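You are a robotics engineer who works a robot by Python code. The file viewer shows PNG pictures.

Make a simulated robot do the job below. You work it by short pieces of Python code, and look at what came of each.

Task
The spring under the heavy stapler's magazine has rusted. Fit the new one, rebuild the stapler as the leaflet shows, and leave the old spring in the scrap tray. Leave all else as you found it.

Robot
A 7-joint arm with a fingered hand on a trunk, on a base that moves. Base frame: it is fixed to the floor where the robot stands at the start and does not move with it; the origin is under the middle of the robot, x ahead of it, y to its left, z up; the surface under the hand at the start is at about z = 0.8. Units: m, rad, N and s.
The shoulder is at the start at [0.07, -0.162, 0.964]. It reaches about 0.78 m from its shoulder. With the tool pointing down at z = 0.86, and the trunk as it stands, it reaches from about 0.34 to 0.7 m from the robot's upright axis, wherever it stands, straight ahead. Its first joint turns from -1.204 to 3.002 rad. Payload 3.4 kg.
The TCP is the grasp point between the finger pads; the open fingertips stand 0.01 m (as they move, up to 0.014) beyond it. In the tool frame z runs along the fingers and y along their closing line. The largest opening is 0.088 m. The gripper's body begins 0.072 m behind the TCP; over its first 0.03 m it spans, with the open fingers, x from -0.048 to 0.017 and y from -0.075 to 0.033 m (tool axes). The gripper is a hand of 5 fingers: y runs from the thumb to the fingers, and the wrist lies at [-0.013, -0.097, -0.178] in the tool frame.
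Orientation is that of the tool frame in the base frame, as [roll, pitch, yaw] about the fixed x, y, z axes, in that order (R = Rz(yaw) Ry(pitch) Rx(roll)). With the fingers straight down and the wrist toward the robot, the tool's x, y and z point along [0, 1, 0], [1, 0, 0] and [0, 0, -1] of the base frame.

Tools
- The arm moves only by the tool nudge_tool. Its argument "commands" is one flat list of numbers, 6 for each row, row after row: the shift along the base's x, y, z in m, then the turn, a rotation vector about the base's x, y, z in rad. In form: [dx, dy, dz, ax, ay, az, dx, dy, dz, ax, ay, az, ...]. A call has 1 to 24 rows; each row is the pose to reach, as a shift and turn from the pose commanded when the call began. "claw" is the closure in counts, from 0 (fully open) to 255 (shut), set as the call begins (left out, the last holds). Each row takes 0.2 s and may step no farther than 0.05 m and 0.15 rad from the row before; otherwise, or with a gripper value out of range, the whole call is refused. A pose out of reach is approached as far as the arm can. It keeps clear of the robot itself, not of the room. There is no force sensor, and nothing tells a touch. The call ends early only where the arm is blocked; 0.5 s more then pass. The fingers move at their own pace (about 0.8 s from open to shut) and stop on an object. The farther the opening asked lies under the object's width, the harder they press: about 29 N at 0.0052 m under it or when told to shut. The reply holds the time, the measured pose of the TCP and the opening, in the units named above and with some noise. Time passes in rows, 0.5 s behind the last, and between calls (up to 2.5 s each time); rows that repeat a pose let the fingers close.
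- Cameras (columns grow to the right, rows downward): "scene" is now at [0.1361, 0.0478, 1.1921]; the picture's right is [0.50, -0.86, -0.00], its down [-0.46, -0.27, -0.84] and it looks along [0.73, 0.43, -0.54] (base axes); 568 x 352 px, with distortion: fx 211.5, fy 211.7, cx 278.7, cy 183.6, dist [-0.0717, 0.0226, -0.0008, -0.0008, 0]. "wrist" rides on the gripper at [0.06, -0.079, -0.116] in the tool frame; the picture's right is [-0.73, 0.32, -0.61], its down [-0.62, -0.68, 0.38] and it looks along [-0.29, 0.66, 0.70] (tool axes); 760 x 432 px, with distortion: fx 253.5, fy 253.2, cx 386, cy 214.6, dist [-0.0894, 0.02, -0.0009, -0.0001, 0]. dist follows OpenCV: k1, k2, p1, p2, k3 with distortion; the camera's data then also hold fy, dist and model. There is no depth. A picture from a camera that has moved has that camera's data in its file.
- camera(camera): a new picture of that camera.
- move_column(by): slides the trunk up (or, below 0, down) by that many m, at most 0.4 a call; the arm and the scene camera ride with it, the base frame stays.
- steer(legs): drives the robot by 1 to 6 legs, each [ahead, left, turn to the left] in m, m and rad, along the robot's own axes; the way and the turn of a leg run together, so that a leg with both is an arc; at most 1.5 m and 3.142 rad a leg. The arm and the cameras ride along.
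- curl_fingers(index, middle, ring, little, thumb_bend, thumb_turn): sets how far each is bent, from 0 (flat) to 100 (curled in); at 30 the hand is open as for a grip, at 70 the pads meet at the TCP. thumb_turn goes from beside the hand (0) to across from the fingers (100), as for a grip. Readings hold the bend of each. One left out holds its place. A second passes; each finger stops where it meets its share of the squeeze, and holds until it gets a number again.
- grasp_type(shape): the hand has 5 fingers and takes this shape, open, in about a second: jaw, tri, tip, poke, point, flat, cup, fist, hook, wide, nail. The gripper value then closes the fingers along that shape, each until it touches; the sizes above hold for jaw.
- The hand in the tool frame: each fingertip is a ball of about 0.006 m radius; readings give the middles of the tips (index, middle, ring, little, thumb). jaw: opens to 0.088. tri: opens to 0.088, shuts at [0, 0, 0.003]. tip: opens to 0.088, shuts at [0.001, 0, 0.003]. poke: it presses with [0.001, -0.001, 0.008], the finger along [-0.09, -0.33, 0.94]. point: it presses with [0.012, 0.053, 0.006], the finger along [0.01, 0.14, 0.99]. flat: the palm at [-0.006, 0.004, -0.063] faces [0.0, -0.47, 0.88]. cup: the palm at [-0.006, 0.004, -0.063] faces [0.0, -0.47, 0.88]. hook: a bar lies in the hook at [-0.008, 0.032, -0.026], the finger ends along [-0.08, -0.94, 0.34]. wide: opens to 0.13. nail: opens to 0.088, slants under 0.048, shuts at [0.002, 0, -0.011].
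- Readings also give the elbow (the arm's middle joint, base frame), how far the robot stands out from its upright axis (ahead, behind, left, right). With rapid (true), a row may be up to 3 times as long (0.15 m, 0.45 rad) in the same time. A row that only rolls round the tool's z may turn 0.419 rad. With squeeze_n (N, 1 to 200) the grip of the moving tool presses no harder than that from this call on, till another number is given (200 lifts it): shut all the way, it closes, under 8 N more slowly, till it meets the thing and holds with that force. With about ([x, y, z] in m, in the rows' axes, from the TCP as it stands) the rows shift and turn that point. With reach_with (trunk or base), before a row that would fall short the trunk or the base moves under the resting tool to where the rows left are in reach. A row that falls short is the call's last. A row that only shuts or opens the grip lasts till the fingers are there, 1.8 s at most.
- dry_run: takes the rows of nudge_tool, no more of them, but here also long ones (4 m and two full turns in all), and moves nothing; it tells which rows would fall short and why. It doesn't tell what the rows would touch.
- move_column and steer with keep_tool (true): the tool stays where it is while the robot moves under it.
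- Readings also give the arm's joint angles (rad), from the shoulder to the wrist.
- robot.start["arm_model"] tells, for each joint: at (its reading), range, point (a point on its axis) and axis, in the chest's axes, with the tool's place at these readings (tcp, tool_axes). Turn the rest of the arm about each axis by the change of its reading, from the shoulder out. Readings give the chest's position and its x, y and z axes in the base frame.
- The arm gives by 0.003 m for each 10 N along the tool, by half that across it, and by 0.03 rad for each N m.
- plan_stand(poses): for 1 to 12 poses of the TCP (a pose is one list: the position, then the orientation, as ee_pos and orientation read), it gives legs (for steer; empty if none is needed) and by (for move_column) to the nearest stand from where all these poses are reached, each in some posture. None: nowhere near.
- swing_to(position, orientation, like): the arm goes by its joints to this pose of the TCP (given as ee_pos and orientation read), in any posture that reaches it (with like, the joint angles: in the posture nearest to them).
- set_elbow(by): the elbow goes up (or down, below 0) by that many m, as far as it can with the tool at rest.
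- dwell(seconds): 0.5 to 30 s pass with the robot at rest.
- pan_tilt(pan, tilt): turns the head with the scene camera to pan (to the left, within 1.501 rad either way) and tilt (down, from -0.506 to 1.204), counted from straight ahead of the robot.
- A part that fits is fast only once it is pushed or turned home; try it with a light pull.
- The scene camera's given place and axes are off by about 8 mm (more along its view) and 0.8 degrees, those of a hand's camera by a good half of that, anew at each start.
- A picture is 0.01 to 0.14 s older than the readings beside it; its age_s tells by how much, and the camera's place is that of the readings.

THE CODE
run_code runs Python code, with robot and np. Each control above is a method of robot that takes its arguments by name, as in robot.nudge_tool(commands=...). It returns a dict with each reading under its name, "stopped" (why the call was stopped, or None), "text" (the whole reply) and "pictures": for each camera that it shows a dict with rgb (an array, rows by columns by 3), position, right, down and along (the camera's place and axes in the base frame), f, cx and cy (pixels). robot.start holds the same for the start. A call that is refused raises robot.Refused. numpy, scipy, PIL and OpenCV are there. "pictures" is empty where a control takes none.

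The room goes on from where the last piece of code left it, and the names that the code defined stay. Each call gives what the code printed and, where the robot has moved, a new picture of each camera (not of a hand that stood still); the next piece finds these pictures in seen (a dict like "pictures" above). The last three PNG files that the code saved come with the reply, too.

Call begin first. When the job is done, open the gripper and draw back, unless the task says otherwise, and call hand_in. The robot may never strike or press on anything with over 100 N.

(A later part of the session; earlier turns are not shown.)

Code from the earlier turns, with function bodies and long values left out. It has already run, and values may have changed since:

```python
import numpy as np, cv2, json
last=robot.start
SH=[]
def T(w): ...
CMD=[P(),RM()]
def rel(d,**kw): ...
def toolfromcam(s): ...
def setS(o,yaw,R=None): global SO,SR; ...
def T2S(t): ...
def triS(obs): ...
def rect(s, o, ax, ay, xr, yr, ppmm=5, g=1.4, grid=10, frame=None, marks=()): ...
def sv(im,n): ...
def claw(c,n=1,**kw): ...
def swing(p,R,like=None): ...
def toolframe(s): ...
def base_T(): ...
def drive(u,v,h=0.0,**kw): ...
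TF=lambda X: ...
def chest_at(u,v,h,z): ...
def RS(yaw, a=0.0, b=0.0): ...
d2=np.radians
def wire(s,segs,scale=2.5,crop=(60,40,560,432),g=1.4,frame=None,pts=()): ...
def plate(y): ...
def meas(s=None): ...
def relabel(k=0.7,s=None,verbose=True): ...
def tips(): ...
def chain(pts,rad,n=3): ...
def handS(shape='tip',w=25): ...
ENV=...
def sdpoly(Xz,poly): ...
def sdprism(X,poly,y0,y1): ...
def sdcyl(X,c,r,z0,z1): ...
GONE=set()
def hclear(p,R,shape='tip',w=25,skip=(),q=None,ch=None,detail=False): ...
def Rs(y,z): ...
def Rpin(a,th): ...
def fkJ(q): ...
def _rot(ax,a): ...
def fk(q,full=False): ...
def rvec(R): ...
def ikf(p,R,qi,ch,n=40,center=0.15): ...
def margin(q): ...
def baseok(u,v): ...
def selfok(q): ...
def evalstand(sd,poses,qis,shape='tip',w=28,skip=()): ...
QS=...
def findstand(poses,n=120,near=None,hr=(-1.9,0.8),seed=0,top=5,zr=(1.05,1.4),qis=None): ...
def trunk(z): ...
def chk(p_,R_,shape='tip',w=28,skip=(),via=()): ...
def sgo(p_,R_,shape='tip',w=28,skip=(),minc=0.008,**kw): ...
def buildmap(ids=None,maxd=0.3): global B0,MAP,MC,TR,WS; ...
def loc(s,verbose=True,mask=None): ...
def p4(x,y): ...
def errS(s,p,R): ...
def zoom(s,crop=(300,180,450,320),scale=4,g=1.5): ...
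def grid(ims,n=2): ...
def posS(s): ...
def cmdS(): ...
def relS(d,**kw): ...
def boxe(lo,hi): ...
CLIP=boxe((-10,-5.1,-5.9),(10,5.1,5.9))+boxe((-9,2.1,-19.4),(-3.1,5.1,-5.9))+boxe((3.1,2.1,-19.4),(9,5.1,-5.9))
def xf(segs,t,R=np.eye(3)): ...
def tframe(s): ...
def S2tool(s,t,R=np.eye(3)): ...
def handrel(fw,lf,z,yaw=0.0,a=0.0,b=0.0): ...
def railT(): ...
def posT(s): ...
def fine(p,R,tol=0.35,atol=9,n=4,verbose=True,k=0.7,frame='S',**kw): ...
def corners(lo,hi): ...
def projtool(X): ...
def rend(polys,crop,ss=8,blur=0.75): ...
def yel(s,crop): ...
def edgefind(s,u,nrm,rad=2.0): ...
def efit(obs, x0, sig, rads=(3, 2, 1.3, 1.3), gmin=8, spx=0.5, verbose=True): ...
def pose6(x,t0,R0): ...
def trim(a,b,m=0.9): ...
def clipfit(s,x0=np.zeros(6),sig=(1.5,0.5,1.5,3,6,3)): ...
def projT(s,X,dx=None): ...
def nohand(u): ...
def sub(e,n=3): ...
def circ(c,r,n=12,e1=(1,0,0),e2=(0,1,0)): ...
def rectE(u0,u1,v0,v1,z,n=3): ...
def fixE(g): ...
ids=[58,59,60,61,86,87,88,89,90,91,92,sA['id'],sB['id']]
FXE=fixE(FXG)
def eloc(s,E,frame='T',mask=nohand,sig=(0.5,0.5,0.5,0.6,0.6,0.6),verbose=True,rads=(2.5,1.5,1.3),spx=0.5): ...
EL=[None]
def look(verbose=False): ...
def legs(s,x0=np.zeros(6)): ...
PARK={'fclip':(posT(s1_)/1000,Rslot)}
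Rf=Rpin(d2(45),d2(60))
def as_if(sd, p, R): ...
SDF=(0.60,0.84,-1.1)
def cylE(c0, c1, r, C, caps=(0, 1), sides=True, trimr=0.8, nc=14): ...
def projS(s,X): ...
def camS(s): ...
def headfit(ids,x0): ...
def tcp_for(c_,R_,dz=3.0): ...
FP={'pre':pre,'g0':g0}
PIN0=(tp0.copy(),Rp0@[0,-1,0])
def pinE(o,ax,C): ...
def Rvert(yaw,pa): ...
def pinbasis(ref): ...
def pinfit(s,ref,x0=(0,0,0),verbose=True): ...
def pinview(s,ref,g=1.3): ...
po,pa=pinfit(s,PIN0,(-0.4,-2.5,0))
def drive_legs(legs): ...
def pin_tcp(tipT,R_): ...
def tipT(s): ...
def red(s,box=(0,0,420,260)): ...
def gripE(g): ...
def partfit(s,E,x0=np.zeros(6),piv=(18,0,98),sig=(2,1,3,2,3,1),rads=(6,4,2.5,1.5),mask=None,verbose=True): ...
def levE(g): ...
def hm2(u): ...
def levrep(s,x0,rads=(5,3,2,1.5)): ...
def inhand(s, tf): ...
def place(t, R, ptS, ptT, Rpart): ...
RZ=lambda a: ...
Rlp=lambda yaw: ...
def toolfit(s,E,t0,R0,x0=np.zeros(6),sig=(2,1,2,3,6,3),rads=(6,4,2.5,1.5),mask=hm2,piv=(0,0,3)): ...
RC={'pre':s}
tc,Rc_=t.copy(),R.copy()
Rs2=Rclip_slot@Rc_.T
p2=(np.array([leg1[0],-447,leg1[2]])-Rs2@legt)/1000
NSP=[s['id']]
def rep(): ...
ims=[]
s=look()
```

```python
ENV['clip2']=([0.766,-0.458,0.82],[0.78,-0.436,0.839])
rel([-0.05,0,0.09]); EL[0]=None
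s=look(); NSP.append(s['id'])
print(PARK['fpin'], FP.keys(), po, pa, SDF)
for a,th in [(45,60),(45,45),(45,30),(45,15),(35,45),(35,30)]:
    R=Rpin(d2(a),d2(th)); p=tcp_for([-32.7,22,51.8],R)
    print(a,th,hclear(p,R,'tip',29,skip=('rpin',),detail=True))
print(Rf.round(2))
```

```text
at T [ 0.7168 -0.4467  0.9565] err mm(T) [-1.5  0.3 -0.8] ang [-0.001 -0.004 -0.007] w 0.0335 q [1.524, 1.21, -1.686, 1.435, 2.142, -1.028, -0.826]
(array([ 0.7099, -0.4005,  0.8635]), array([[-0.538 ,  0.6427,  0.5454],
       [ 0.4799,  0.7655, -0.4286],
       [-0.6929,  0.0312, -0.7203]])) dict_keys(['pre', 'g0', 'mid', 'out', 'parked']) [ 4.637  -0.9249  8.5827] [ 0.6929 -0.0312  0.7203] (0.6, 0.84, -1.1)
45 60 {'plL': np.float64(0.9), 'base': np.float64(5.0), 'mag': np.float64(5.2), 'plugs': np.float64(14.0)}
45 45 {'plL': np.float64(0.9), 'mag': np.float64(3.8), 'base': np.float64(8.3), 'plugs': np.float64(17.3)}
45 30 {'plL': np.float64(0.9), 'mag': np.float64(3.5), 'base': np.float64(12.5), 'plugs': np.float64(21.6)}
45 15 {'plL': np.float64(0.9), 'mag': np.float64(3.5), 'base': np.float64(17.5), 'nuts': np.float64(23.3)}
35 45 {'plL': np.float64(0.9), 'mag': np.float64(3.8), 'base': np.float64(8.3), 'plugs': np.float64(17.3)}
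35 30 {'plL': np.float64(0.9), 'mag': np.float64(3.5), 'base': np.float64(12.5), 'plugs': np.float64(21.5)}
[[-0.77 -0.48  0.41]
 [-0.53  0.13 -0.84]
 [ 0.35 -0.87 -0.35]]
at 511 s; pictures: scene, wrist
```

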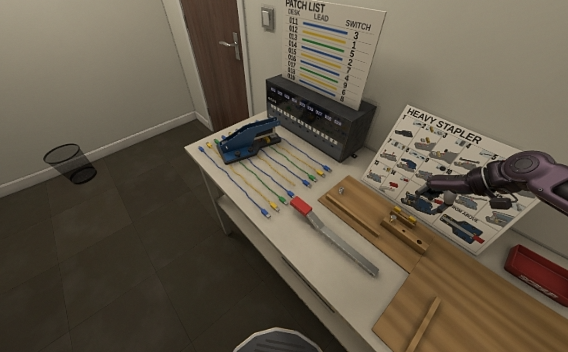

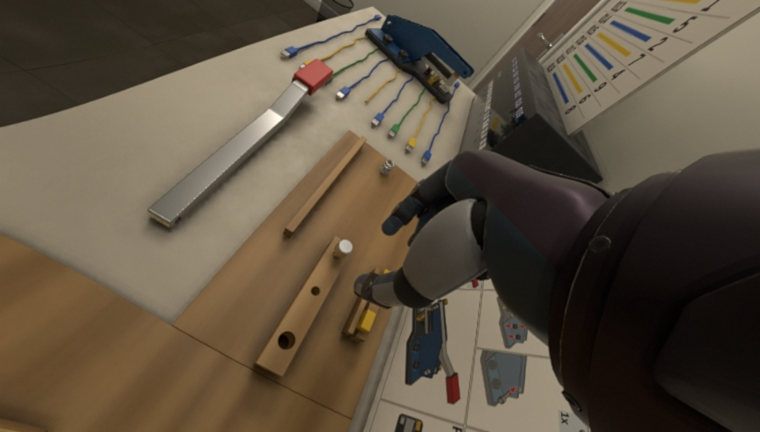

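```python
qp=np.array([1.86,0.37,-2.31,1.95,0.96,-1.19,-1.57])
import time
for th in (60,45):
    R=Rpin(d2(45),d2(th)); p=tcp_for([-32.7,22,51.8],R)
    poses=[(p,R),(p+SR@[0,0.055,0],R),(p+SR@[0,0.055,0.1],R)]
    t0=time.time(); print(th); out=findstand(poses,n=150,hr=(-1.9,-0.3),qis=[qp,QS[1]],top=5,zr=(1.0,1.35)); print(time.time()-t0)
```

```text
60
[ 0.66  0.94 -1.62  1.1 ] 0.43 [ 1.65  0.47 -2.12  1.41  1.06 -0.71 -2.57]
[ 0.59  0.89 -1.67  1.06] 0.43 [ 1.79  0.34 -2.12  1.64  1.04 -0.88 -2.33]
[ 0.61  0.9  -1.76  1.28] 0.45 [ 1.17  0.1  -2.02  0.97  0.7  -0.6  -2.46]
[ 0.71  0.88 -1.88  1.23] 0.45 [ 1.36  0.26 -2.12  1.23  0.8  -0.54 -2.54]
[ 0.61  0.92 -1.79  1.14] 0.45 [ 1.56  0.14 -2.12  1.27  1.02 -0.71 -2.5 ]
3.80182147026062
45
[ 0.71  0.88 -1.88  1.23] 0.37 [ 1.4   0.16 -2.16  1.2   0.86 -0.78 -2.63]
[ 0.61  0.9  -1.76  1.28] 0.35 [ 1.21 -0.03 -2.12  0.87  0.85 -0.8  -2.61]
[ 0.61  0.92 -1.79  1.14] 0.35 [ 1.58  0.02 -2.14  1.17  1.12 -0.92 -2.66]
[ 0.65  0.93 -1.22  1.31] 0.34 [ 1.19  0.71 -2.12  1.18  0.65 -0.73 -2.3 ]
[ 0.59  0.89 -1.67  1.06] 0.33 [ 1.85  0.2  -2.18  1.55  1.2  -1.04 -2.48]
3.6508378982543945
at 511 s; pictures: none, as the robot has not moved
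```

```python
Rr=Rpin(d2(45),d2(60)); pr=tcp_for([-32.7,22,51.8],Rr)
poses=[(pr,Rr),(pr+SR@[0,0.055,0],Rr),(pr+SR@[0,0.055,0.1],Rr),(pr+SR@[0,0.055,0.2],Rr)]
for sd in [(0.58,0.88,-1.45,1.22),(0.50,0.88,-1.3,1.22),(0.45,0.88,-1.2,1.22),(0.4,0.85,-1.1,1.22),(0.3,0.8,-1.0,1.22),(0.2,0.75,-0.9,1.22),(0.1,0.7,-0.9,1.22),(0.1,0.6,-0.9,1.22),(0.1,0.6,-0.6,1.22),(0.1,0.5,-0.6,1.22)]:
    m,qs=evalstand(sd,poses,[qp,QS[1]]); print(sd,round(m,2),None if not qs else qs[0].round(2))
p,R=handrel(0.46,-0.15,1.02,0.5); print(chk(p,R)); sgo(p,R)
```

```text
(0.58, 0.88, -1.45, 1.22) 0.33 [ 1.38  0.54 -2.12  1.56  0.56 -0.86 -2.06]
(0.5, 0.88, -1.3, 1.22) 0.26 [ 1.38  0.52 -2.12  1.57  0.58 -0.96 -1.93]
(0.45, 0.88, -1.2, 1.22) 0.24 [ 1.39  0.5  -2.13  1.55  0.62 -1.   -1.86]
(0.4, 0.85, -1.1, 1.22) 0.18 [ 1.42  0.48 -2.18  1.62  0.63 -1.1  -1.71]
(0.3, 0.8, -1.0, 1.22) 0.17 [ 1.45  0.26 -2.24  1.54  0.79 -1.18 -1.55]
(0.2, 0.75, -0.9, 1.22) 0.15 [ 1.44  0.04 -2.26  1.31  0.97 -1.19 -1.52]
(0.1, 0.7, -0.9, 1.22) -1.03 [ 1.26 -0.33 -2.13  0.66  1.06 -1.2  -1.84]
(0.1, 0.6, -0.9, 1.22) -1.02 None
(0.1, 0.6, -0.6, 1.22) 0.04 [ 1.45 -0.11 -2.3   1.24  1.21 -1.32 -1.29]
(0.1, 0.5, -0.6, 1.22) -1.05 [ 1.41 -0.33 -2.3   1.18  1.29 -1.41 -1.18]
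((np.float64(0.09264066566672073), 'pin1'), np.float64(0.3216303209575515), array([ 1.7969,  1.0906, -1.7856,  2.1916,  1.2345, -0.9817,  0.7278]))
at T [ 0.5869 -0.3396  1.0184] err mm(T) [ 0.5  1.9 -1.6] ang [-0.003 -0.001  0.001] w 0.0335 q [1.822, 1.082, -1.81, 2.196, 1.236, -0.981, 0.74]
at 514 s; pictures: scene, wrist
```

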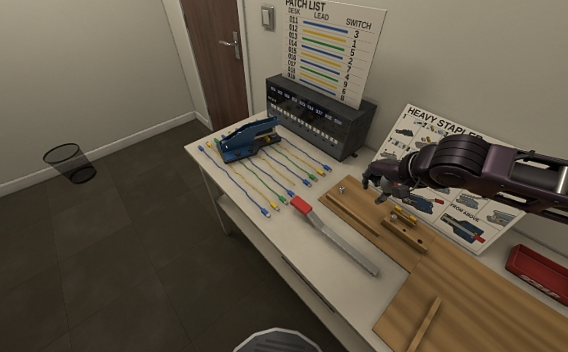

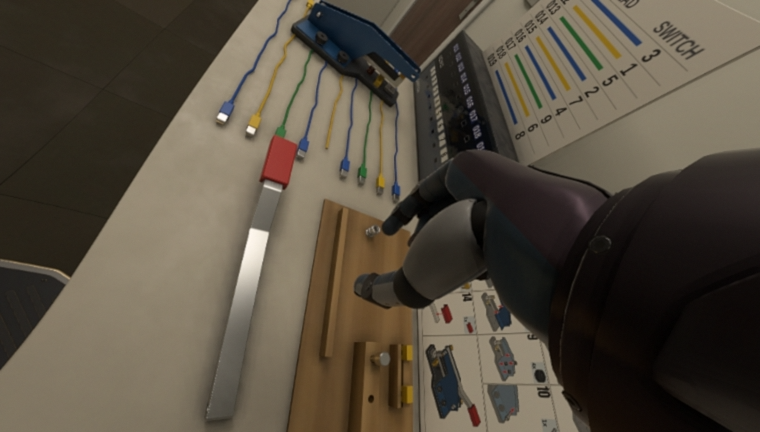

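```python
s=look(); NSP.append(s['id'])
trunk(1.22)
drive(0.08,-0.50,0.0); drive(0.08,0.89,0.0)
SDR=(0.58,0.90,-1.55)
pH=pr+SR@[0,0.06,0.20]
m,qs=evalstand(SDR+(1.22,),poses+[(pH,Rr)],[qp]); print(m,qs[0].round(2),qs[-1].round(2))
p,R=as_if(SDR,pH,Rr); print(p)
swing(p,R,like=qs[-1])
```

```text
chest 1.2169 tcp [ 0.5866 -0.3384  1.0586] None
base [ 0.081 -0.497  0.017] stopped None tcp [ 0.5427 -0.6398  1.058 ]
base [0.069 0.884 0.013] stopped None tcp [0.5296 0.7453 1.059 ]
0.39779352271692336 [ 1.38  0.37 -2.12  1.38  0.67 -0.77 -2.18] [ 1.95  0.48 -2.16  1.95  1.03 -1.02 -2.12]
[0.6386 0.8421 1.0529]
swung [0.6387 0.8431 1.0529] [0.1639 0.9533 0.0393] [1.951, 0.496, -2.136, 1.957, 1.042, -1.03, -2.142] elbow [0.4098 0.6042 1.3086]
at 529 s; pictures: scene, wrist
```

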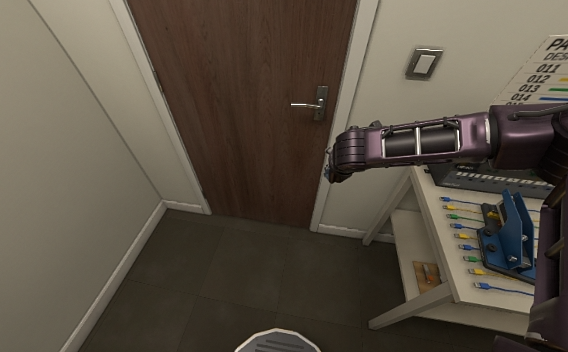

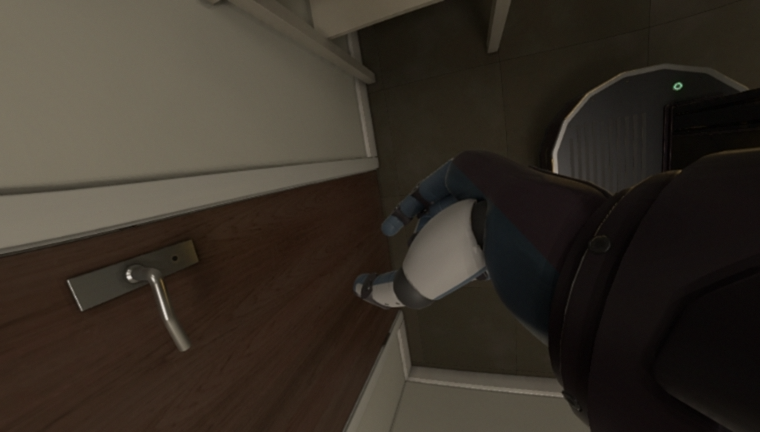

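```python
drive(0.07,0.89,SDR[2]); drive(*SDR)
claw(170,squeeze_n=20)
sgo(pr+SR@[0,0.05,0.06],Rr,w=29); s=look(); print(s['n'],posS(s))
sgo(pr+SR@[0,0.025,0.0],Rr,w=29); s=fine(pr+SR@[0,0.025,0.0],Rr,n=2); ids=[s['id']]
g,ims=headfit(ids,[-32.7,51.8,26.5,8]); sv(ims[0],'a')
```

```text
base [ 0.069  0.894 -1.559] stopped None tcp [0.0207 0.3235 1.0531]
base [ 0.581  0.897 -1.557] stopped None tcp [0.5326 0.3259 1.0526]
at T [0.5428 0.3198 0.912 ] err mm(T) [ 2.5 -1.1 -0.9] ang [-0.003  0.002  0.001] w 0.0304 q [1.602, 0.401, -2.211, 1.763, 0.67, -0.951, -1.972]
96 [-31.6894  74.4117 112.4371]
Traceback (most recent call last):
  File "code107", line 4, in <module>
    sgo(pr+SR@[0,0.025,0.0],Rr,w=29); s=fine(pr+SR@[0,0.025,0.0],Rr,n=2); ids=[s['id']]
    ~~~^^^^^^^^^^^^^^^^^^^^^^^^^^^^^
  File "code40", line 13, in sgo
    if cm[0]<minc: raise RuntimeError('clearance %s'%(cm,))
                   ^^^^^^^^^^^^^^^^^^^^^^^^^^^^^^^^^^^^^^^^
RuntimeError: clearance (np.float64(0.00504647922241898), 'base')
at 539 s; pictures: scene, wrist
```

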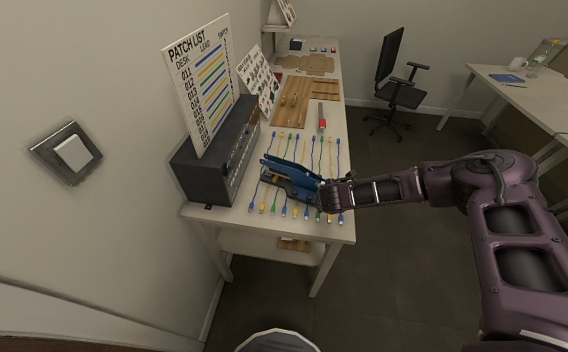

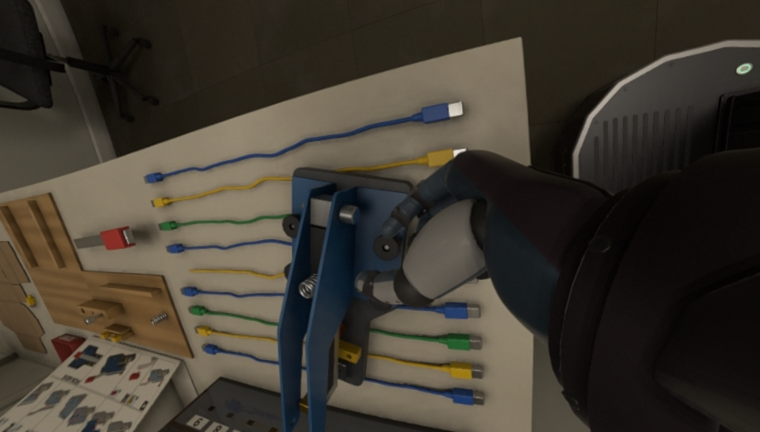

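```python
ids=[]
sgo(pr+SR@[0,0.03,0.012],Rr,w=29,minc=0.003); s=fine(pr+SR@[0,0.03,0.012],Rr,n=2); ids.append(s['id'])
s=fine(pr+SR@[0,0.018,0.0],Rr,n=2); ids.append(s['id'])
g,ims=headfit(ids,[-32.7,51.8,26.5,8]); sv(grid(ims),'a')
```

```text
at T [0.5365 0.3026 0.8654] err mm(T) [1.3 1.  0.5] ang [0.001 0.004 0.004] w 0.0304 q [1.452, 0.379, -2.175, 1.573, 0.609, -0.869, -2.03]
 fine 225 n 50 errS [1.54 1.17 0.68] [-0.6  2.7  1. ]
 fine 226 n 44 errS [0.37 0.12 0.06] [-1.   3.   1.2]
 fine 227 n 29 errS [ 1.94 -0.83 -0.98] [-0.7  2.6  1.3]
 fine 228 n 32 errS [-1.12  1.06  0.66] [-0.2  2.4  1.3]
fit [-31.62  52.38  26.44   8.15] sd [0.59 1.23 0.73 0.16] n 16 med 0.08
at 542 s; pictures: scene, wrist, a.png
```

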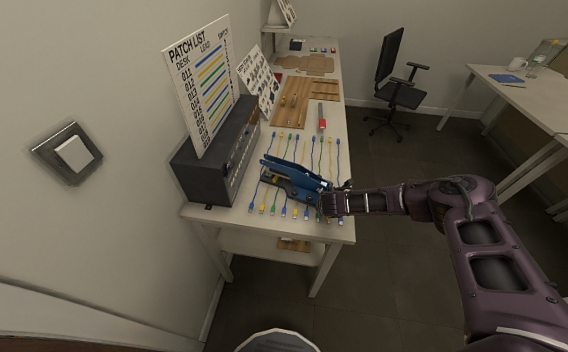

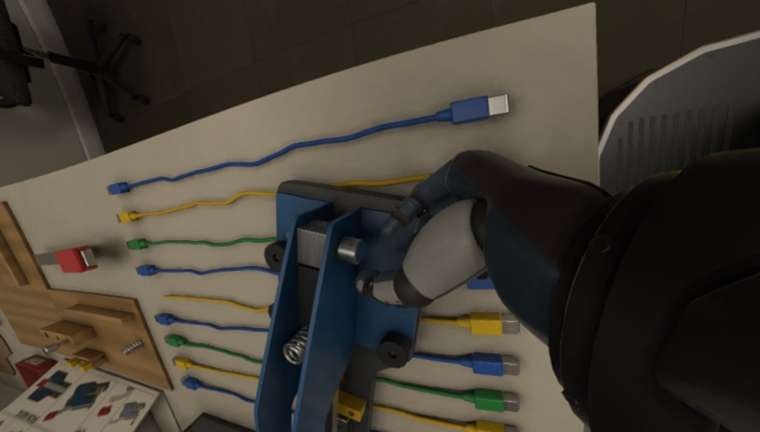

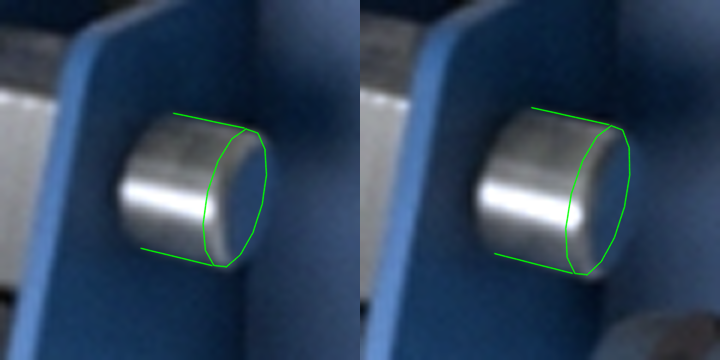

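```python
for d in [(0,60,15),(-40,50,20),(-40,10,45),(0,25,50),(35,40,50),(35,70,40),(0,45,0)]:
    sgo(pr+SR@np.array(d)/1000,Rr,w=29,minc=0.003,hold=1,quiet=True); s=look(); print(s['id'],s['n'],end='; ')
t0=time.time(); buildmap(); print(time.time()-t0)
g,ims=headfit([226,228,SH[-1]['id'],SH[-7]['id'],SH[-4]['id'],SH[-6]['id']],[-32.7,51.8,26.5,8]); sv(grid(ims,3),'a')
```

```text
229 46; 230 38; 231 50; 232 79; 233 101; 234 94; 235 34; map 182 shots 2651 pts 20095 obs, median 0.2329633344224712 prior res [0.85 0.78 0.72 0.66 0.67 0.78]
134.72466850280762
fit [-32.01  52.52  27.98   8.15] sd [0.34 0.65 0.41 0.07] n 141 med 0.18
at 548 s; pictures: scene, wrist, a.png
```

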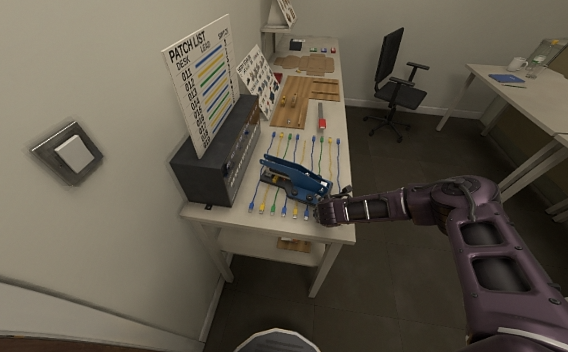

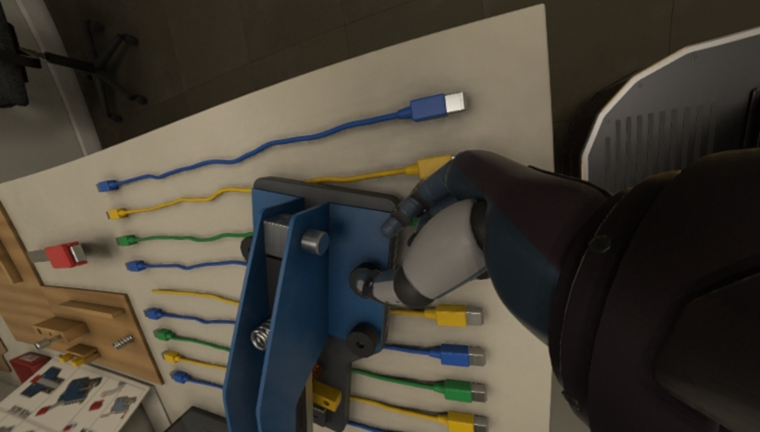

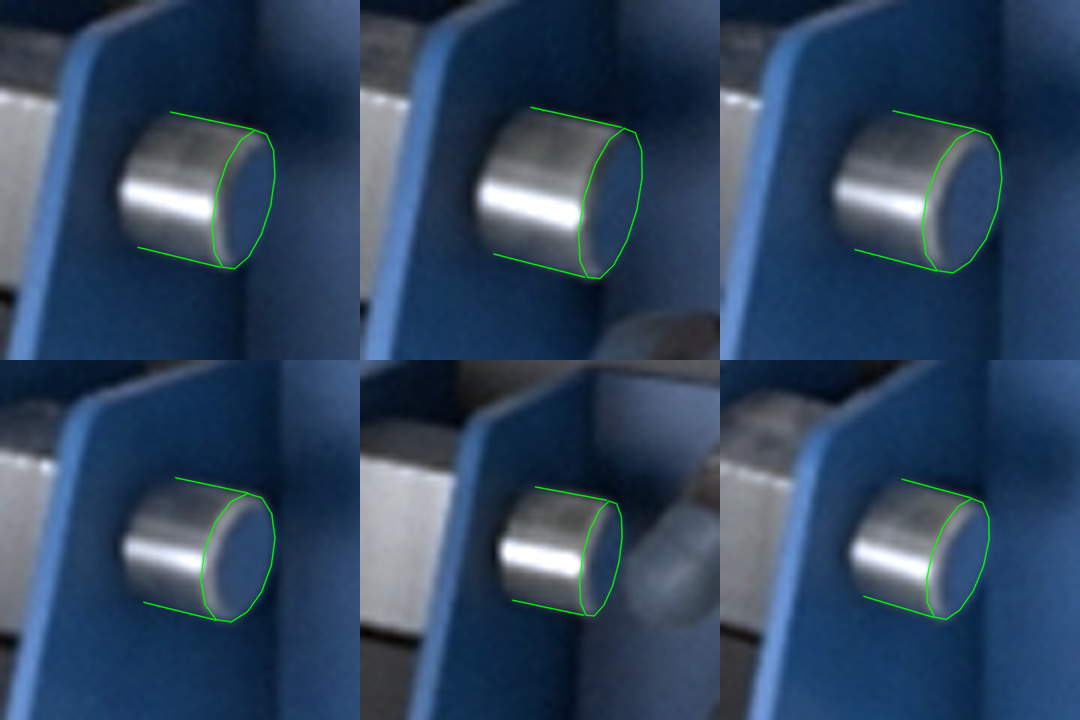

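```python
RPIN=np.array([-32.3,22,52.2]); pr=tcp_for(RPIN,Rr)
s=fine(pr+SR@[0,0.016,0],Rr,n=2); s=fine(pr+SR@[0,0.004,0],Rr,n=1); s=fine(pr,Rr,n=3); RP={'pre':s}
claw(255,3,squeeze_n=20); tips(); s=look(); RP['g0']=s; print(posS(s).round(2),T2S(pr).round(2))
E=list(cylE([RPIN[0],15,RPIN[2]],[RPIN[0],27,RPIN[2]],8,camS(s),caps=(1,)))
sv(np.hstack([wire(x,E,5,(310,190,440,310)) for x in (RP['pre'],s)]),'a')
```

```text
fine 236 n 90 errS [-0.52 -0.41  1.71] [-0.6  1.7  2.2]
 fine 237 n 85 errS [-0.05  0.4  -0.74] [-0.6  1.9  1.4]
 fine 238 n 84 errS [-0.39  0.45 -0.43] [-0.5  1.9  0.9]
 fine 239 n 80 errS [-0.87  0.22 -0.15] [-1.3  2.   1.4]
 fine 240 n 77 errS [-0.33  0.76 -0.22] [-0.6  2.   1.2]
 fine 241 n 87 errS [-0.07  0.75 -0.15] [-0.9  1.9  1.2]
w 0.0109 tips [[1.4, 10.1, 2.6], [-7.3, -2.6, -45.1], [-20.5, -6.1, -50.9], [-29.9, -8.0, -56.7], [0.6, -11.6, 1.7]]
[-34.22  24.98  52.89] [-34.14  24.12  53.26]
at 554 s; pictures: scene, wrist, a.png
```

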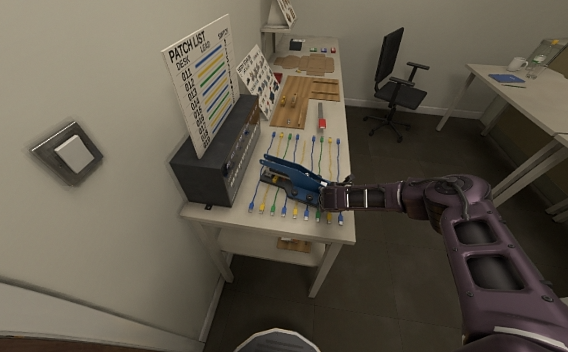

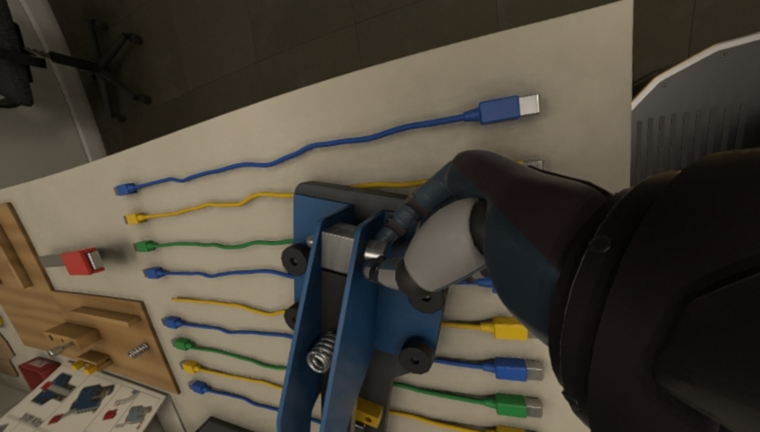

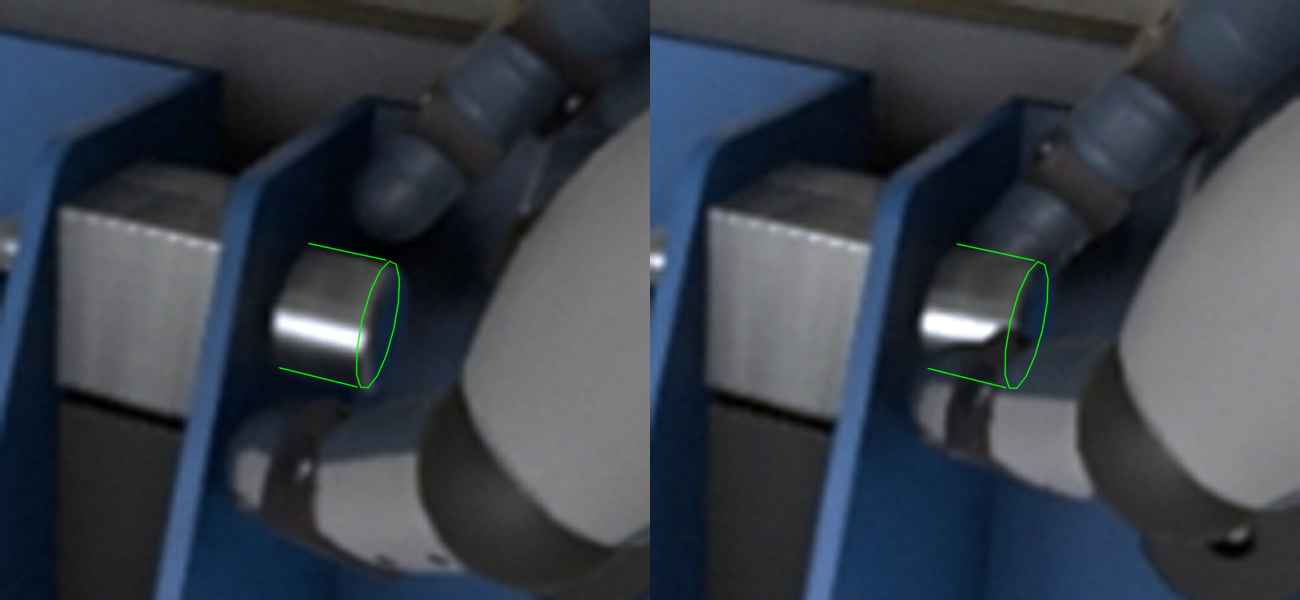

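```python
print(PIN0)
s=RP['g0']; o_,R_=S2tool(s,[RPIN[0],15,RPIN[2]]); PINR=(o_,R_@[0,-1,0]); print(PINR)
ims=[]
for dy in (3,5,10):
    relS([0,dy,0],step=0.004,quiet=True,hold=1); s=look(); print(posS(s).round(1),cmdS().round(1),last['grip_width'])
    ims.append(zoom(s,(290,190,440,310),4))
sv(grid(ims,3),'a')
```

```text
(array([ 4.7667, -0.4231,  8.2386]), array([0.7082, 0.0001, 0.706 ]))
(array([ 5.6367, -0.3572,  8.4777]), array([0.7073, 0.0009, 0.7069]))
[-34.1  27.2  53.4] [-34.1  27.1  53.3] 0.011
[-34.1  31.1  52.8] [-34.1  32.1  53.3] 0.0109
[-33.8  43.   52.7] [-34.1  42.1  53.3] 0.0109
at 557 s; pictures: scene, wrist, a.png
```

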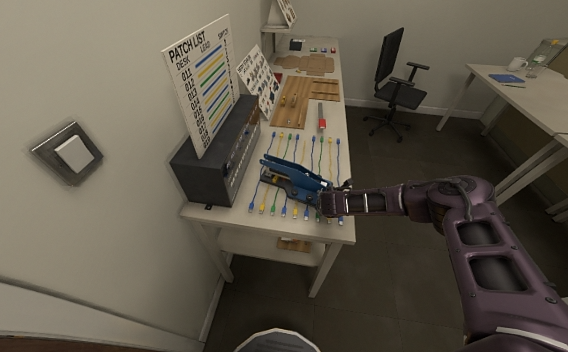

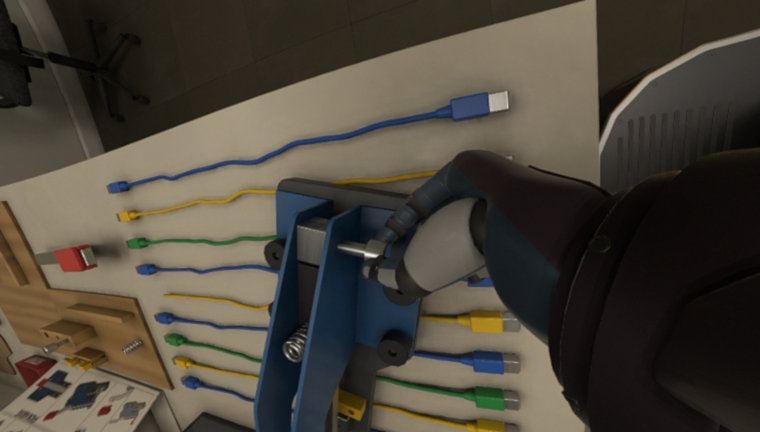

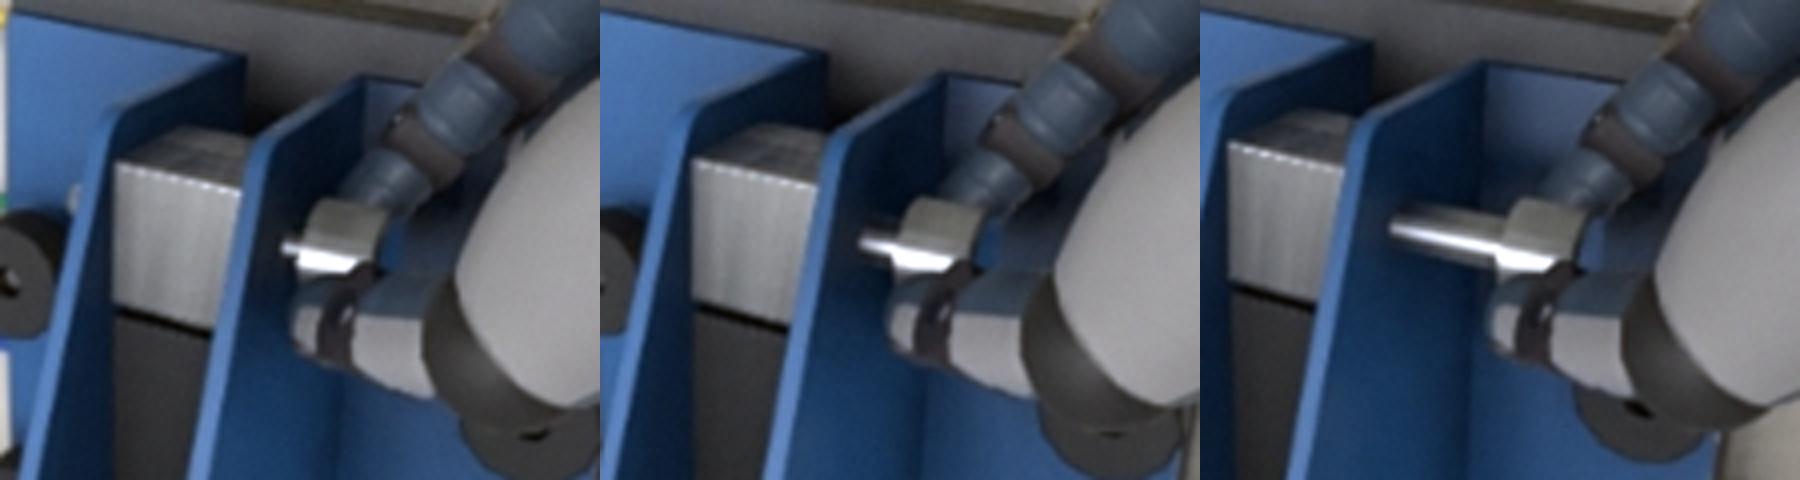

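```python
print([hclear(pr+SR@[0,d/1000,0],Rr,'tip',12,skip=('rpin',)) for d in (20,30,40,55)])
ims=[]
for dy in (12,10,4,9):
    relS([0,dy,0],step=0.004,quiet=True,hold=1); s=look(); print(s['id'],posS(s).round(1),cmdS().round(1),last['grip_width'])
    ims.append(zoom(s,(270,190,440,310),4)); RP[dy]=s
RP['out']=s
sv(grid(ims,2),'a')
poR,paR=pinfit(s,PINR); print(poR,paR)
sv(np.vstack([pinview(RP['g0'],PINR),pinview(s,PINR)]),'b')
```

```text
[(np.float64(0.012807695154586818), 'base'), (np.float64(0.012807695154586818), 'base'), (np.float64(0.012807695154586818), 'base'), (np.float64(0.01485016539569575), 'base')]
246 [-33.3  55.8  53.8] [-34.1  54.1  53.3] 0.011
247 [-33.1  64.8  53.2] [-34.1  64.1  53.3] 0.011
248 [-33.5  70.   52.8] [-34.1  68.1  53.3] 0.0109
249 [-33.6  78.7  53.6] [-34.1  77.1  53.3] 0.0109
fit [ 0.08 -0.37 -0.44] sd [0.17 0.47 0.61] n 56 med 0.28
[ 5.3545 -0.2921  8.1336] [ 0.7047 -0.0046  0.7095]
at 561 s; pictures: scene, wrist, a.png, b.png
```

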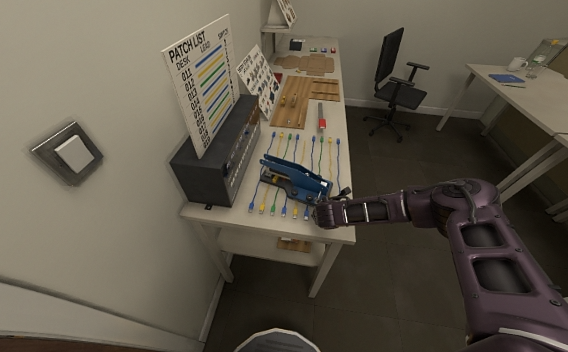

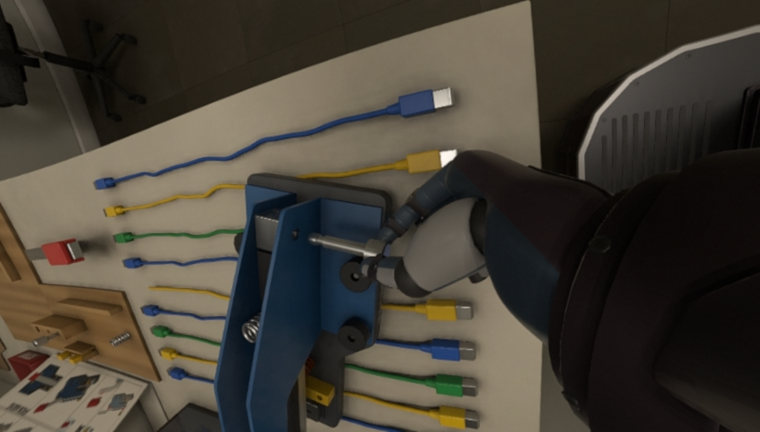

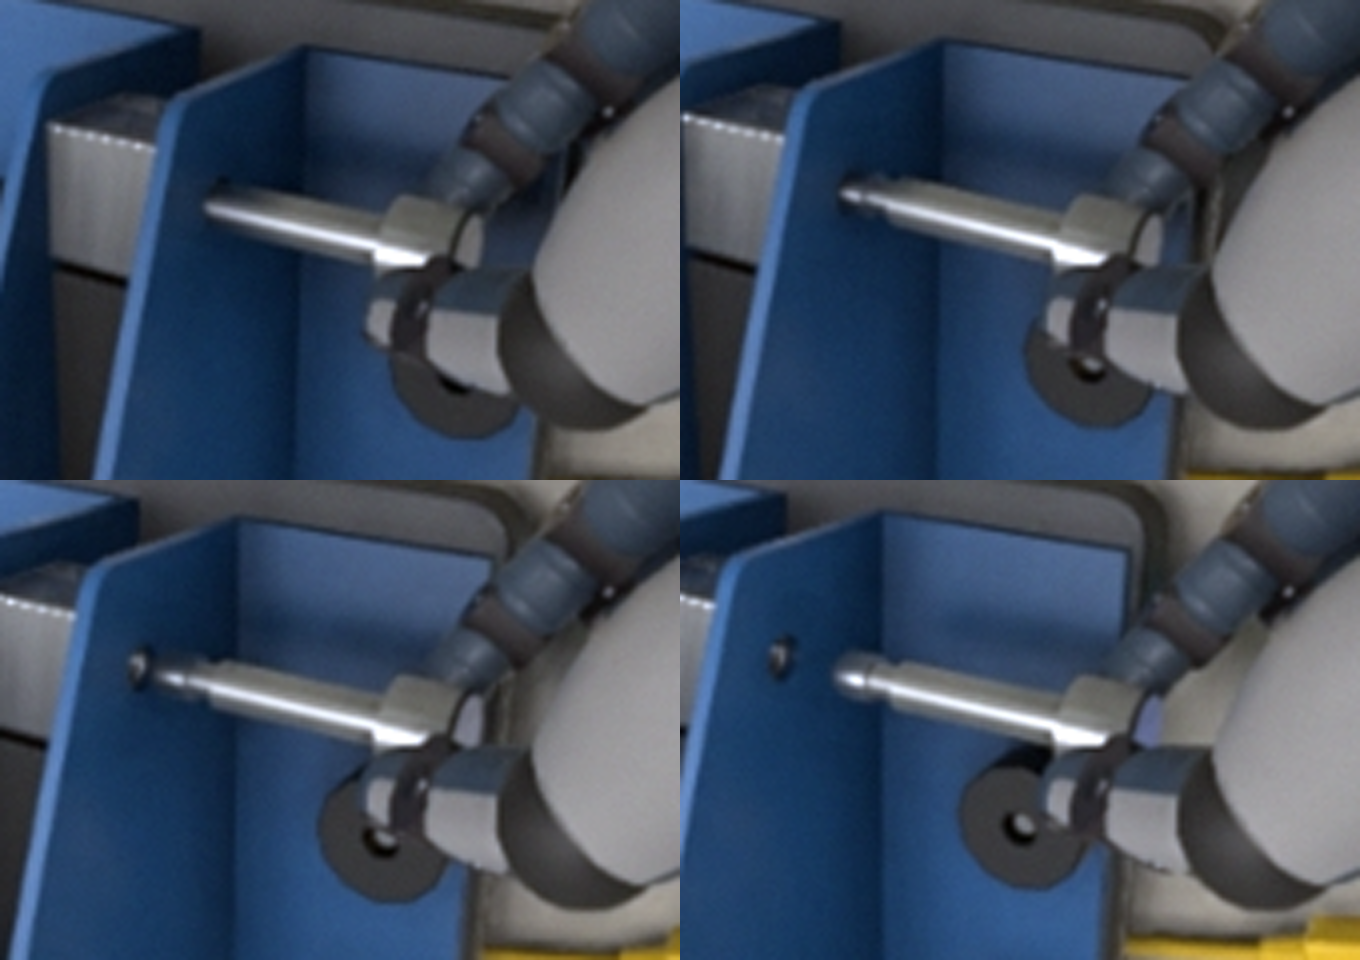

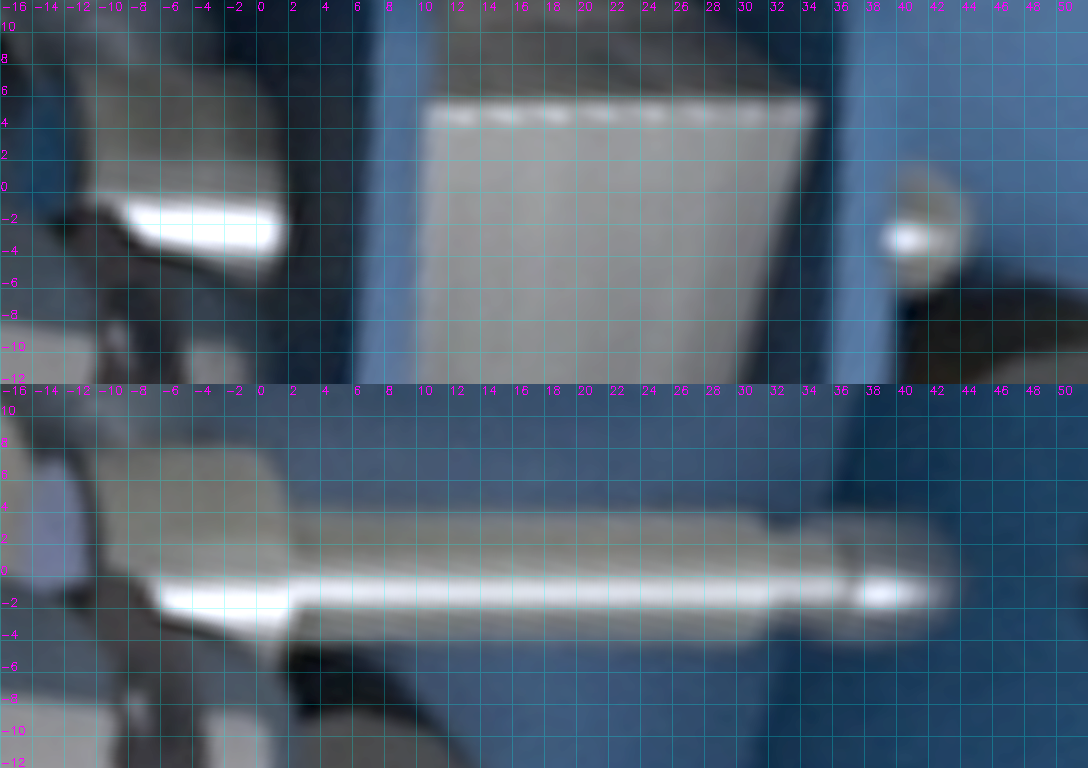

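```python
GONE.add('rpin'); poF,paF=po.copy(),pa.copy(); po,pa=poR.copy(),paR.copy()
sgo(pH,Rr,w=12)
drive(0.07,0.89,SDR[2]); drive(0.07,0.89,0.0)
Rh2=Rvert(d2(50),pa); H2T=np.array([710.3,-447.3,835.5])
ph=pin_tcp(H2T+[0,0,-29],Rh2); print(ph,hclear(ph,Rh2,'tip',12,detail=True),hclear(ph,Rh2,'tip',29,detail=True))
for yaw in (50,30,70,90):
    Rx=Rvert(d2(yaw),pa); px_=pin_tcp(H2T+[0,0,-29],Rx); print(yaw,hclear(px_,Rx,'tip',29,detail=True),[round(evalstand(sd,[(px_+[0,0,0.1],Rx),(px_,Rx)],QS)[0],2) for sd in [(0.11,-0.25,0,1.22),(0.11,-0.35,0,1.22),(0.135,-0.35,0.3,1.2)]])
```

```text
at T [0.5423 0.3352 1.0514] err mm(T) [-0.6  4.6 -1.5] ang [0.    0.002 0.   ] w 0.0107 q [1.866, 0.52, -2.03, 1.979, 1.0, -1.122, -2.171]
base [ 0.073  0.89  -1.561] stopped None tcp [0.0309 0.3312 1.0525]
base [0.064 0.895 0.021] stopped None tcp [0.6323 0.8592 1.0517]
[ 0.709  -0.4459  0.8603] {'pin1': np.float64(5.9), 'block': np.float64(15.7), 'lever': np.float64(42.1), 'board': np.float64(44.7)} {'pin1': np.float64(3.2), 'block': np.float64(15.6), 'clip2': np.float64(40.6), 'lever': np.float64(42.1)}
50 {'pin1': np.float64(3.2), 'block': np.float64(15.6), 'clip2': np.float64(40.6), 'lever': np.float64(42.1)} [0.45, 0.45, np.float64(0.3)]
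30 {'pin1': np.float64(6.3), 'block': np.float64(16.3), 'clip2': np.float64(36.3), 'slot': np.float64(39.2)} [np.float64(0.32), np.float64(0.22), np.float64(0.01)]
70 {'pin1': np.float64(3.0), 'block': np.float64(15.6), 'board': np.float64(44.6), 'lever': np.float64(45.2)} [0.45, 0.45, np.float64(0.41)]
90 {'pin1': np.float64(5.6), 'block': np.float64(15.6), 'board': np.float64(44.6), 'rail': np.float64(49.0)} [0.45, 0.45, 0.45]
at 570 s; pictures: scene, wrist
```

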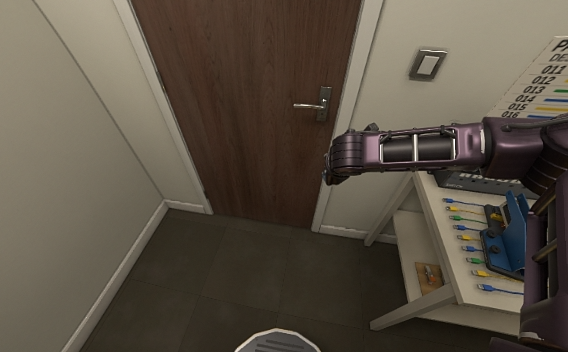

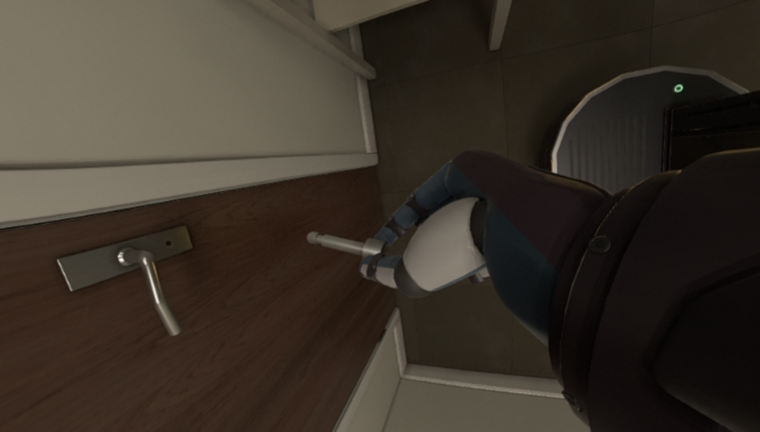

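```python
Rh2=Rvert(d2(33),pa); ph=pin_tcp(H2T+[0,0,-29],Rh2)
print(hclear(ph,Rh2,'tip',12,detail=True),hclear(ph,Rh2,'tip',29,detail=True))
for sd in [(0.11,-0.2,0,1.22),(0.11,-0.15,0,1.22),(0.12,-0.2,-0.15,1.22)]:
    m,qs=evalstand(sd,[(ph,Rh2),(ph+[-0.08,0,0.2],Rh2)],QS); print(sd,round(m,2),qs[0].round(2),qs[-1].round(2))
sd=(0.12,-0.2,-0.15,1.22); m,qs=evalstand(sd,[(ph,Rh2),(ph+[-0.08,0,0.2],Rh2)],QS)
p,R=as_if(sd,ph+[-0.08,0,0.2],Rh2); print(p)
swing(p,R,like=qs[-1])
drive(0.09,-0.2,0.0); drive(*sd[:3])
s=look(); print(pinfit(s,PINR)); sv(pinview(s,PINR),'b')
```

```text
{'pin1': np.float64(6.5), 'block': np.float64(15.7), 'lever': np.float64(42.8), 'clip2': np.float64(43.2)} {'pin1': np.float64(5.4), 'block': np.float64(16.2), 'clip2': np.float64(36.8), 'slot': np.float64(39.6)}
(0.11, -0.2, 0, 1.22) 0.24 [ 1.38  0.72 -2.12  1.55  0.12 -0.87  0.96] [ 1.98  1.02 -2.17  2.21  0.55 -1.17  0.68]
(0.11, -0.15, 0, 1.22) 0.34 [ 1.38  0.82 -2.12  1.51  0.07 -0.75  0.95] [ 1.96  1.19 -2.14  2.17  0.56 -1.06  0.5 ]
(0.12, -0.2, -0.15, 1.22) 0.29 [ 1.39  0.53 -2.12  1.48  0.15 -0.85  0.93] [ 1.97  0.8  -2.17  2.16  0.56 -1.12  0.75]
[0.6082 0.7395 1.0603]
swung [0.6084 0.7402 1.0607] [0.1629 0.7134 0.3546] [1.915, 0.815, -2.082, 2.176, 0.576, -1.175, 0.702] elbow [0.3716 0.5328 1.2822]
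base [ 0.09  -0.192 -0.009] stopped None tcp [ 0.6286 -0.3605  1.06  ]
base [ 0.122 -0.2   -0.146] stopped None tcp [ 0.627  -0.4397  1.0595]
fit [-0.42 -1.38  0.43] sd [0.19 0.73 0.66] n 33 med 0.14
(array([ 5.7758, -0.7025,  8.9448]), array([ 0.6976, -0.0192,  0.7162]))
at 583 s; pictures: scene, wrist, b.png
```

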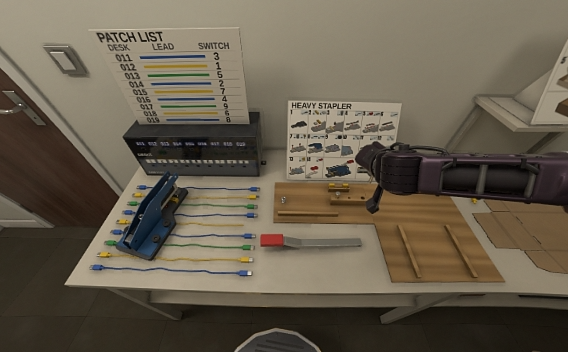

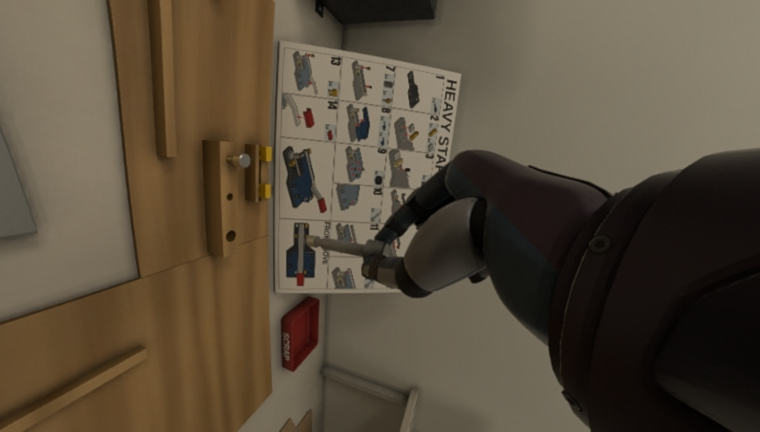

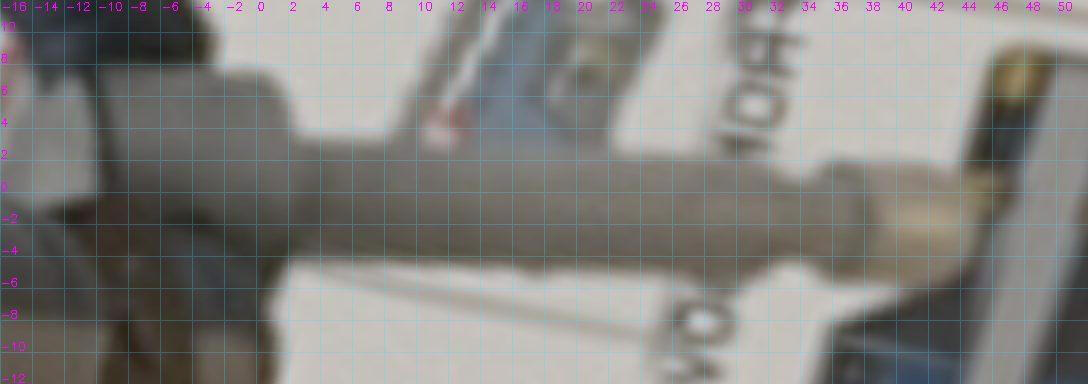

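```python
SCR=[s['id']]
sgo(pin_tcp(H2T+[0,0,25],Rh2),Rh2,w=12); s=look(); SCR.append(s['id'])
po,pa=pinfit(s,PINR,x0=(-0.4,-2,0.4)); print(po,pa)
Rh2=Rvert(d2(33),pa)
EL[0]=lambda s: eloc(s,FXE,verbose=False)
s=fine(pin_tcp(H2T+[0,0,4],Rh2),Rh2,frame='T',n=3); print(tipT(s))
sv(wire(s,list(FXE),6,(260,190,420,300),frame=TF,pts=[tipT(s),H2T]),'a'); sv(np.vstack([pinview(x,PINR) for x in (RP[12],RP['out'],s)]),'b')
```

```text
at T [ 0.71   -0.4454  0.9185] err mm(T) [0.5 0.2 4.2] ang [-0.    -0.002 -0.003] w 0.0107 q [1.543, 0.59, -2.119, 1.646, 0.288, -0.92, 0.843]
fit [-0.38 -2.46  0.76] sd [0.13 0.36 0.39] n 57 med 0.09
[ 6.0238 -0.6707  9.1627] [ 0.6898 -0.0348  0.7232]
 fine 252 n 184 errT [2.34 0.23 0.69] [-2.2  1.1  4.8]
 fine 253 n 169 errT [-1.02 -1.04 -0.07] [-2.1  0.9  4.5]
 fine 254 n 171 errT [0.19 0.12 1.02] [-2.2  1.2  4.8]
[ 710.433  -447.2973  840.5236]
at 587 s; pictures: scene, wrist, a.png, b.png
```

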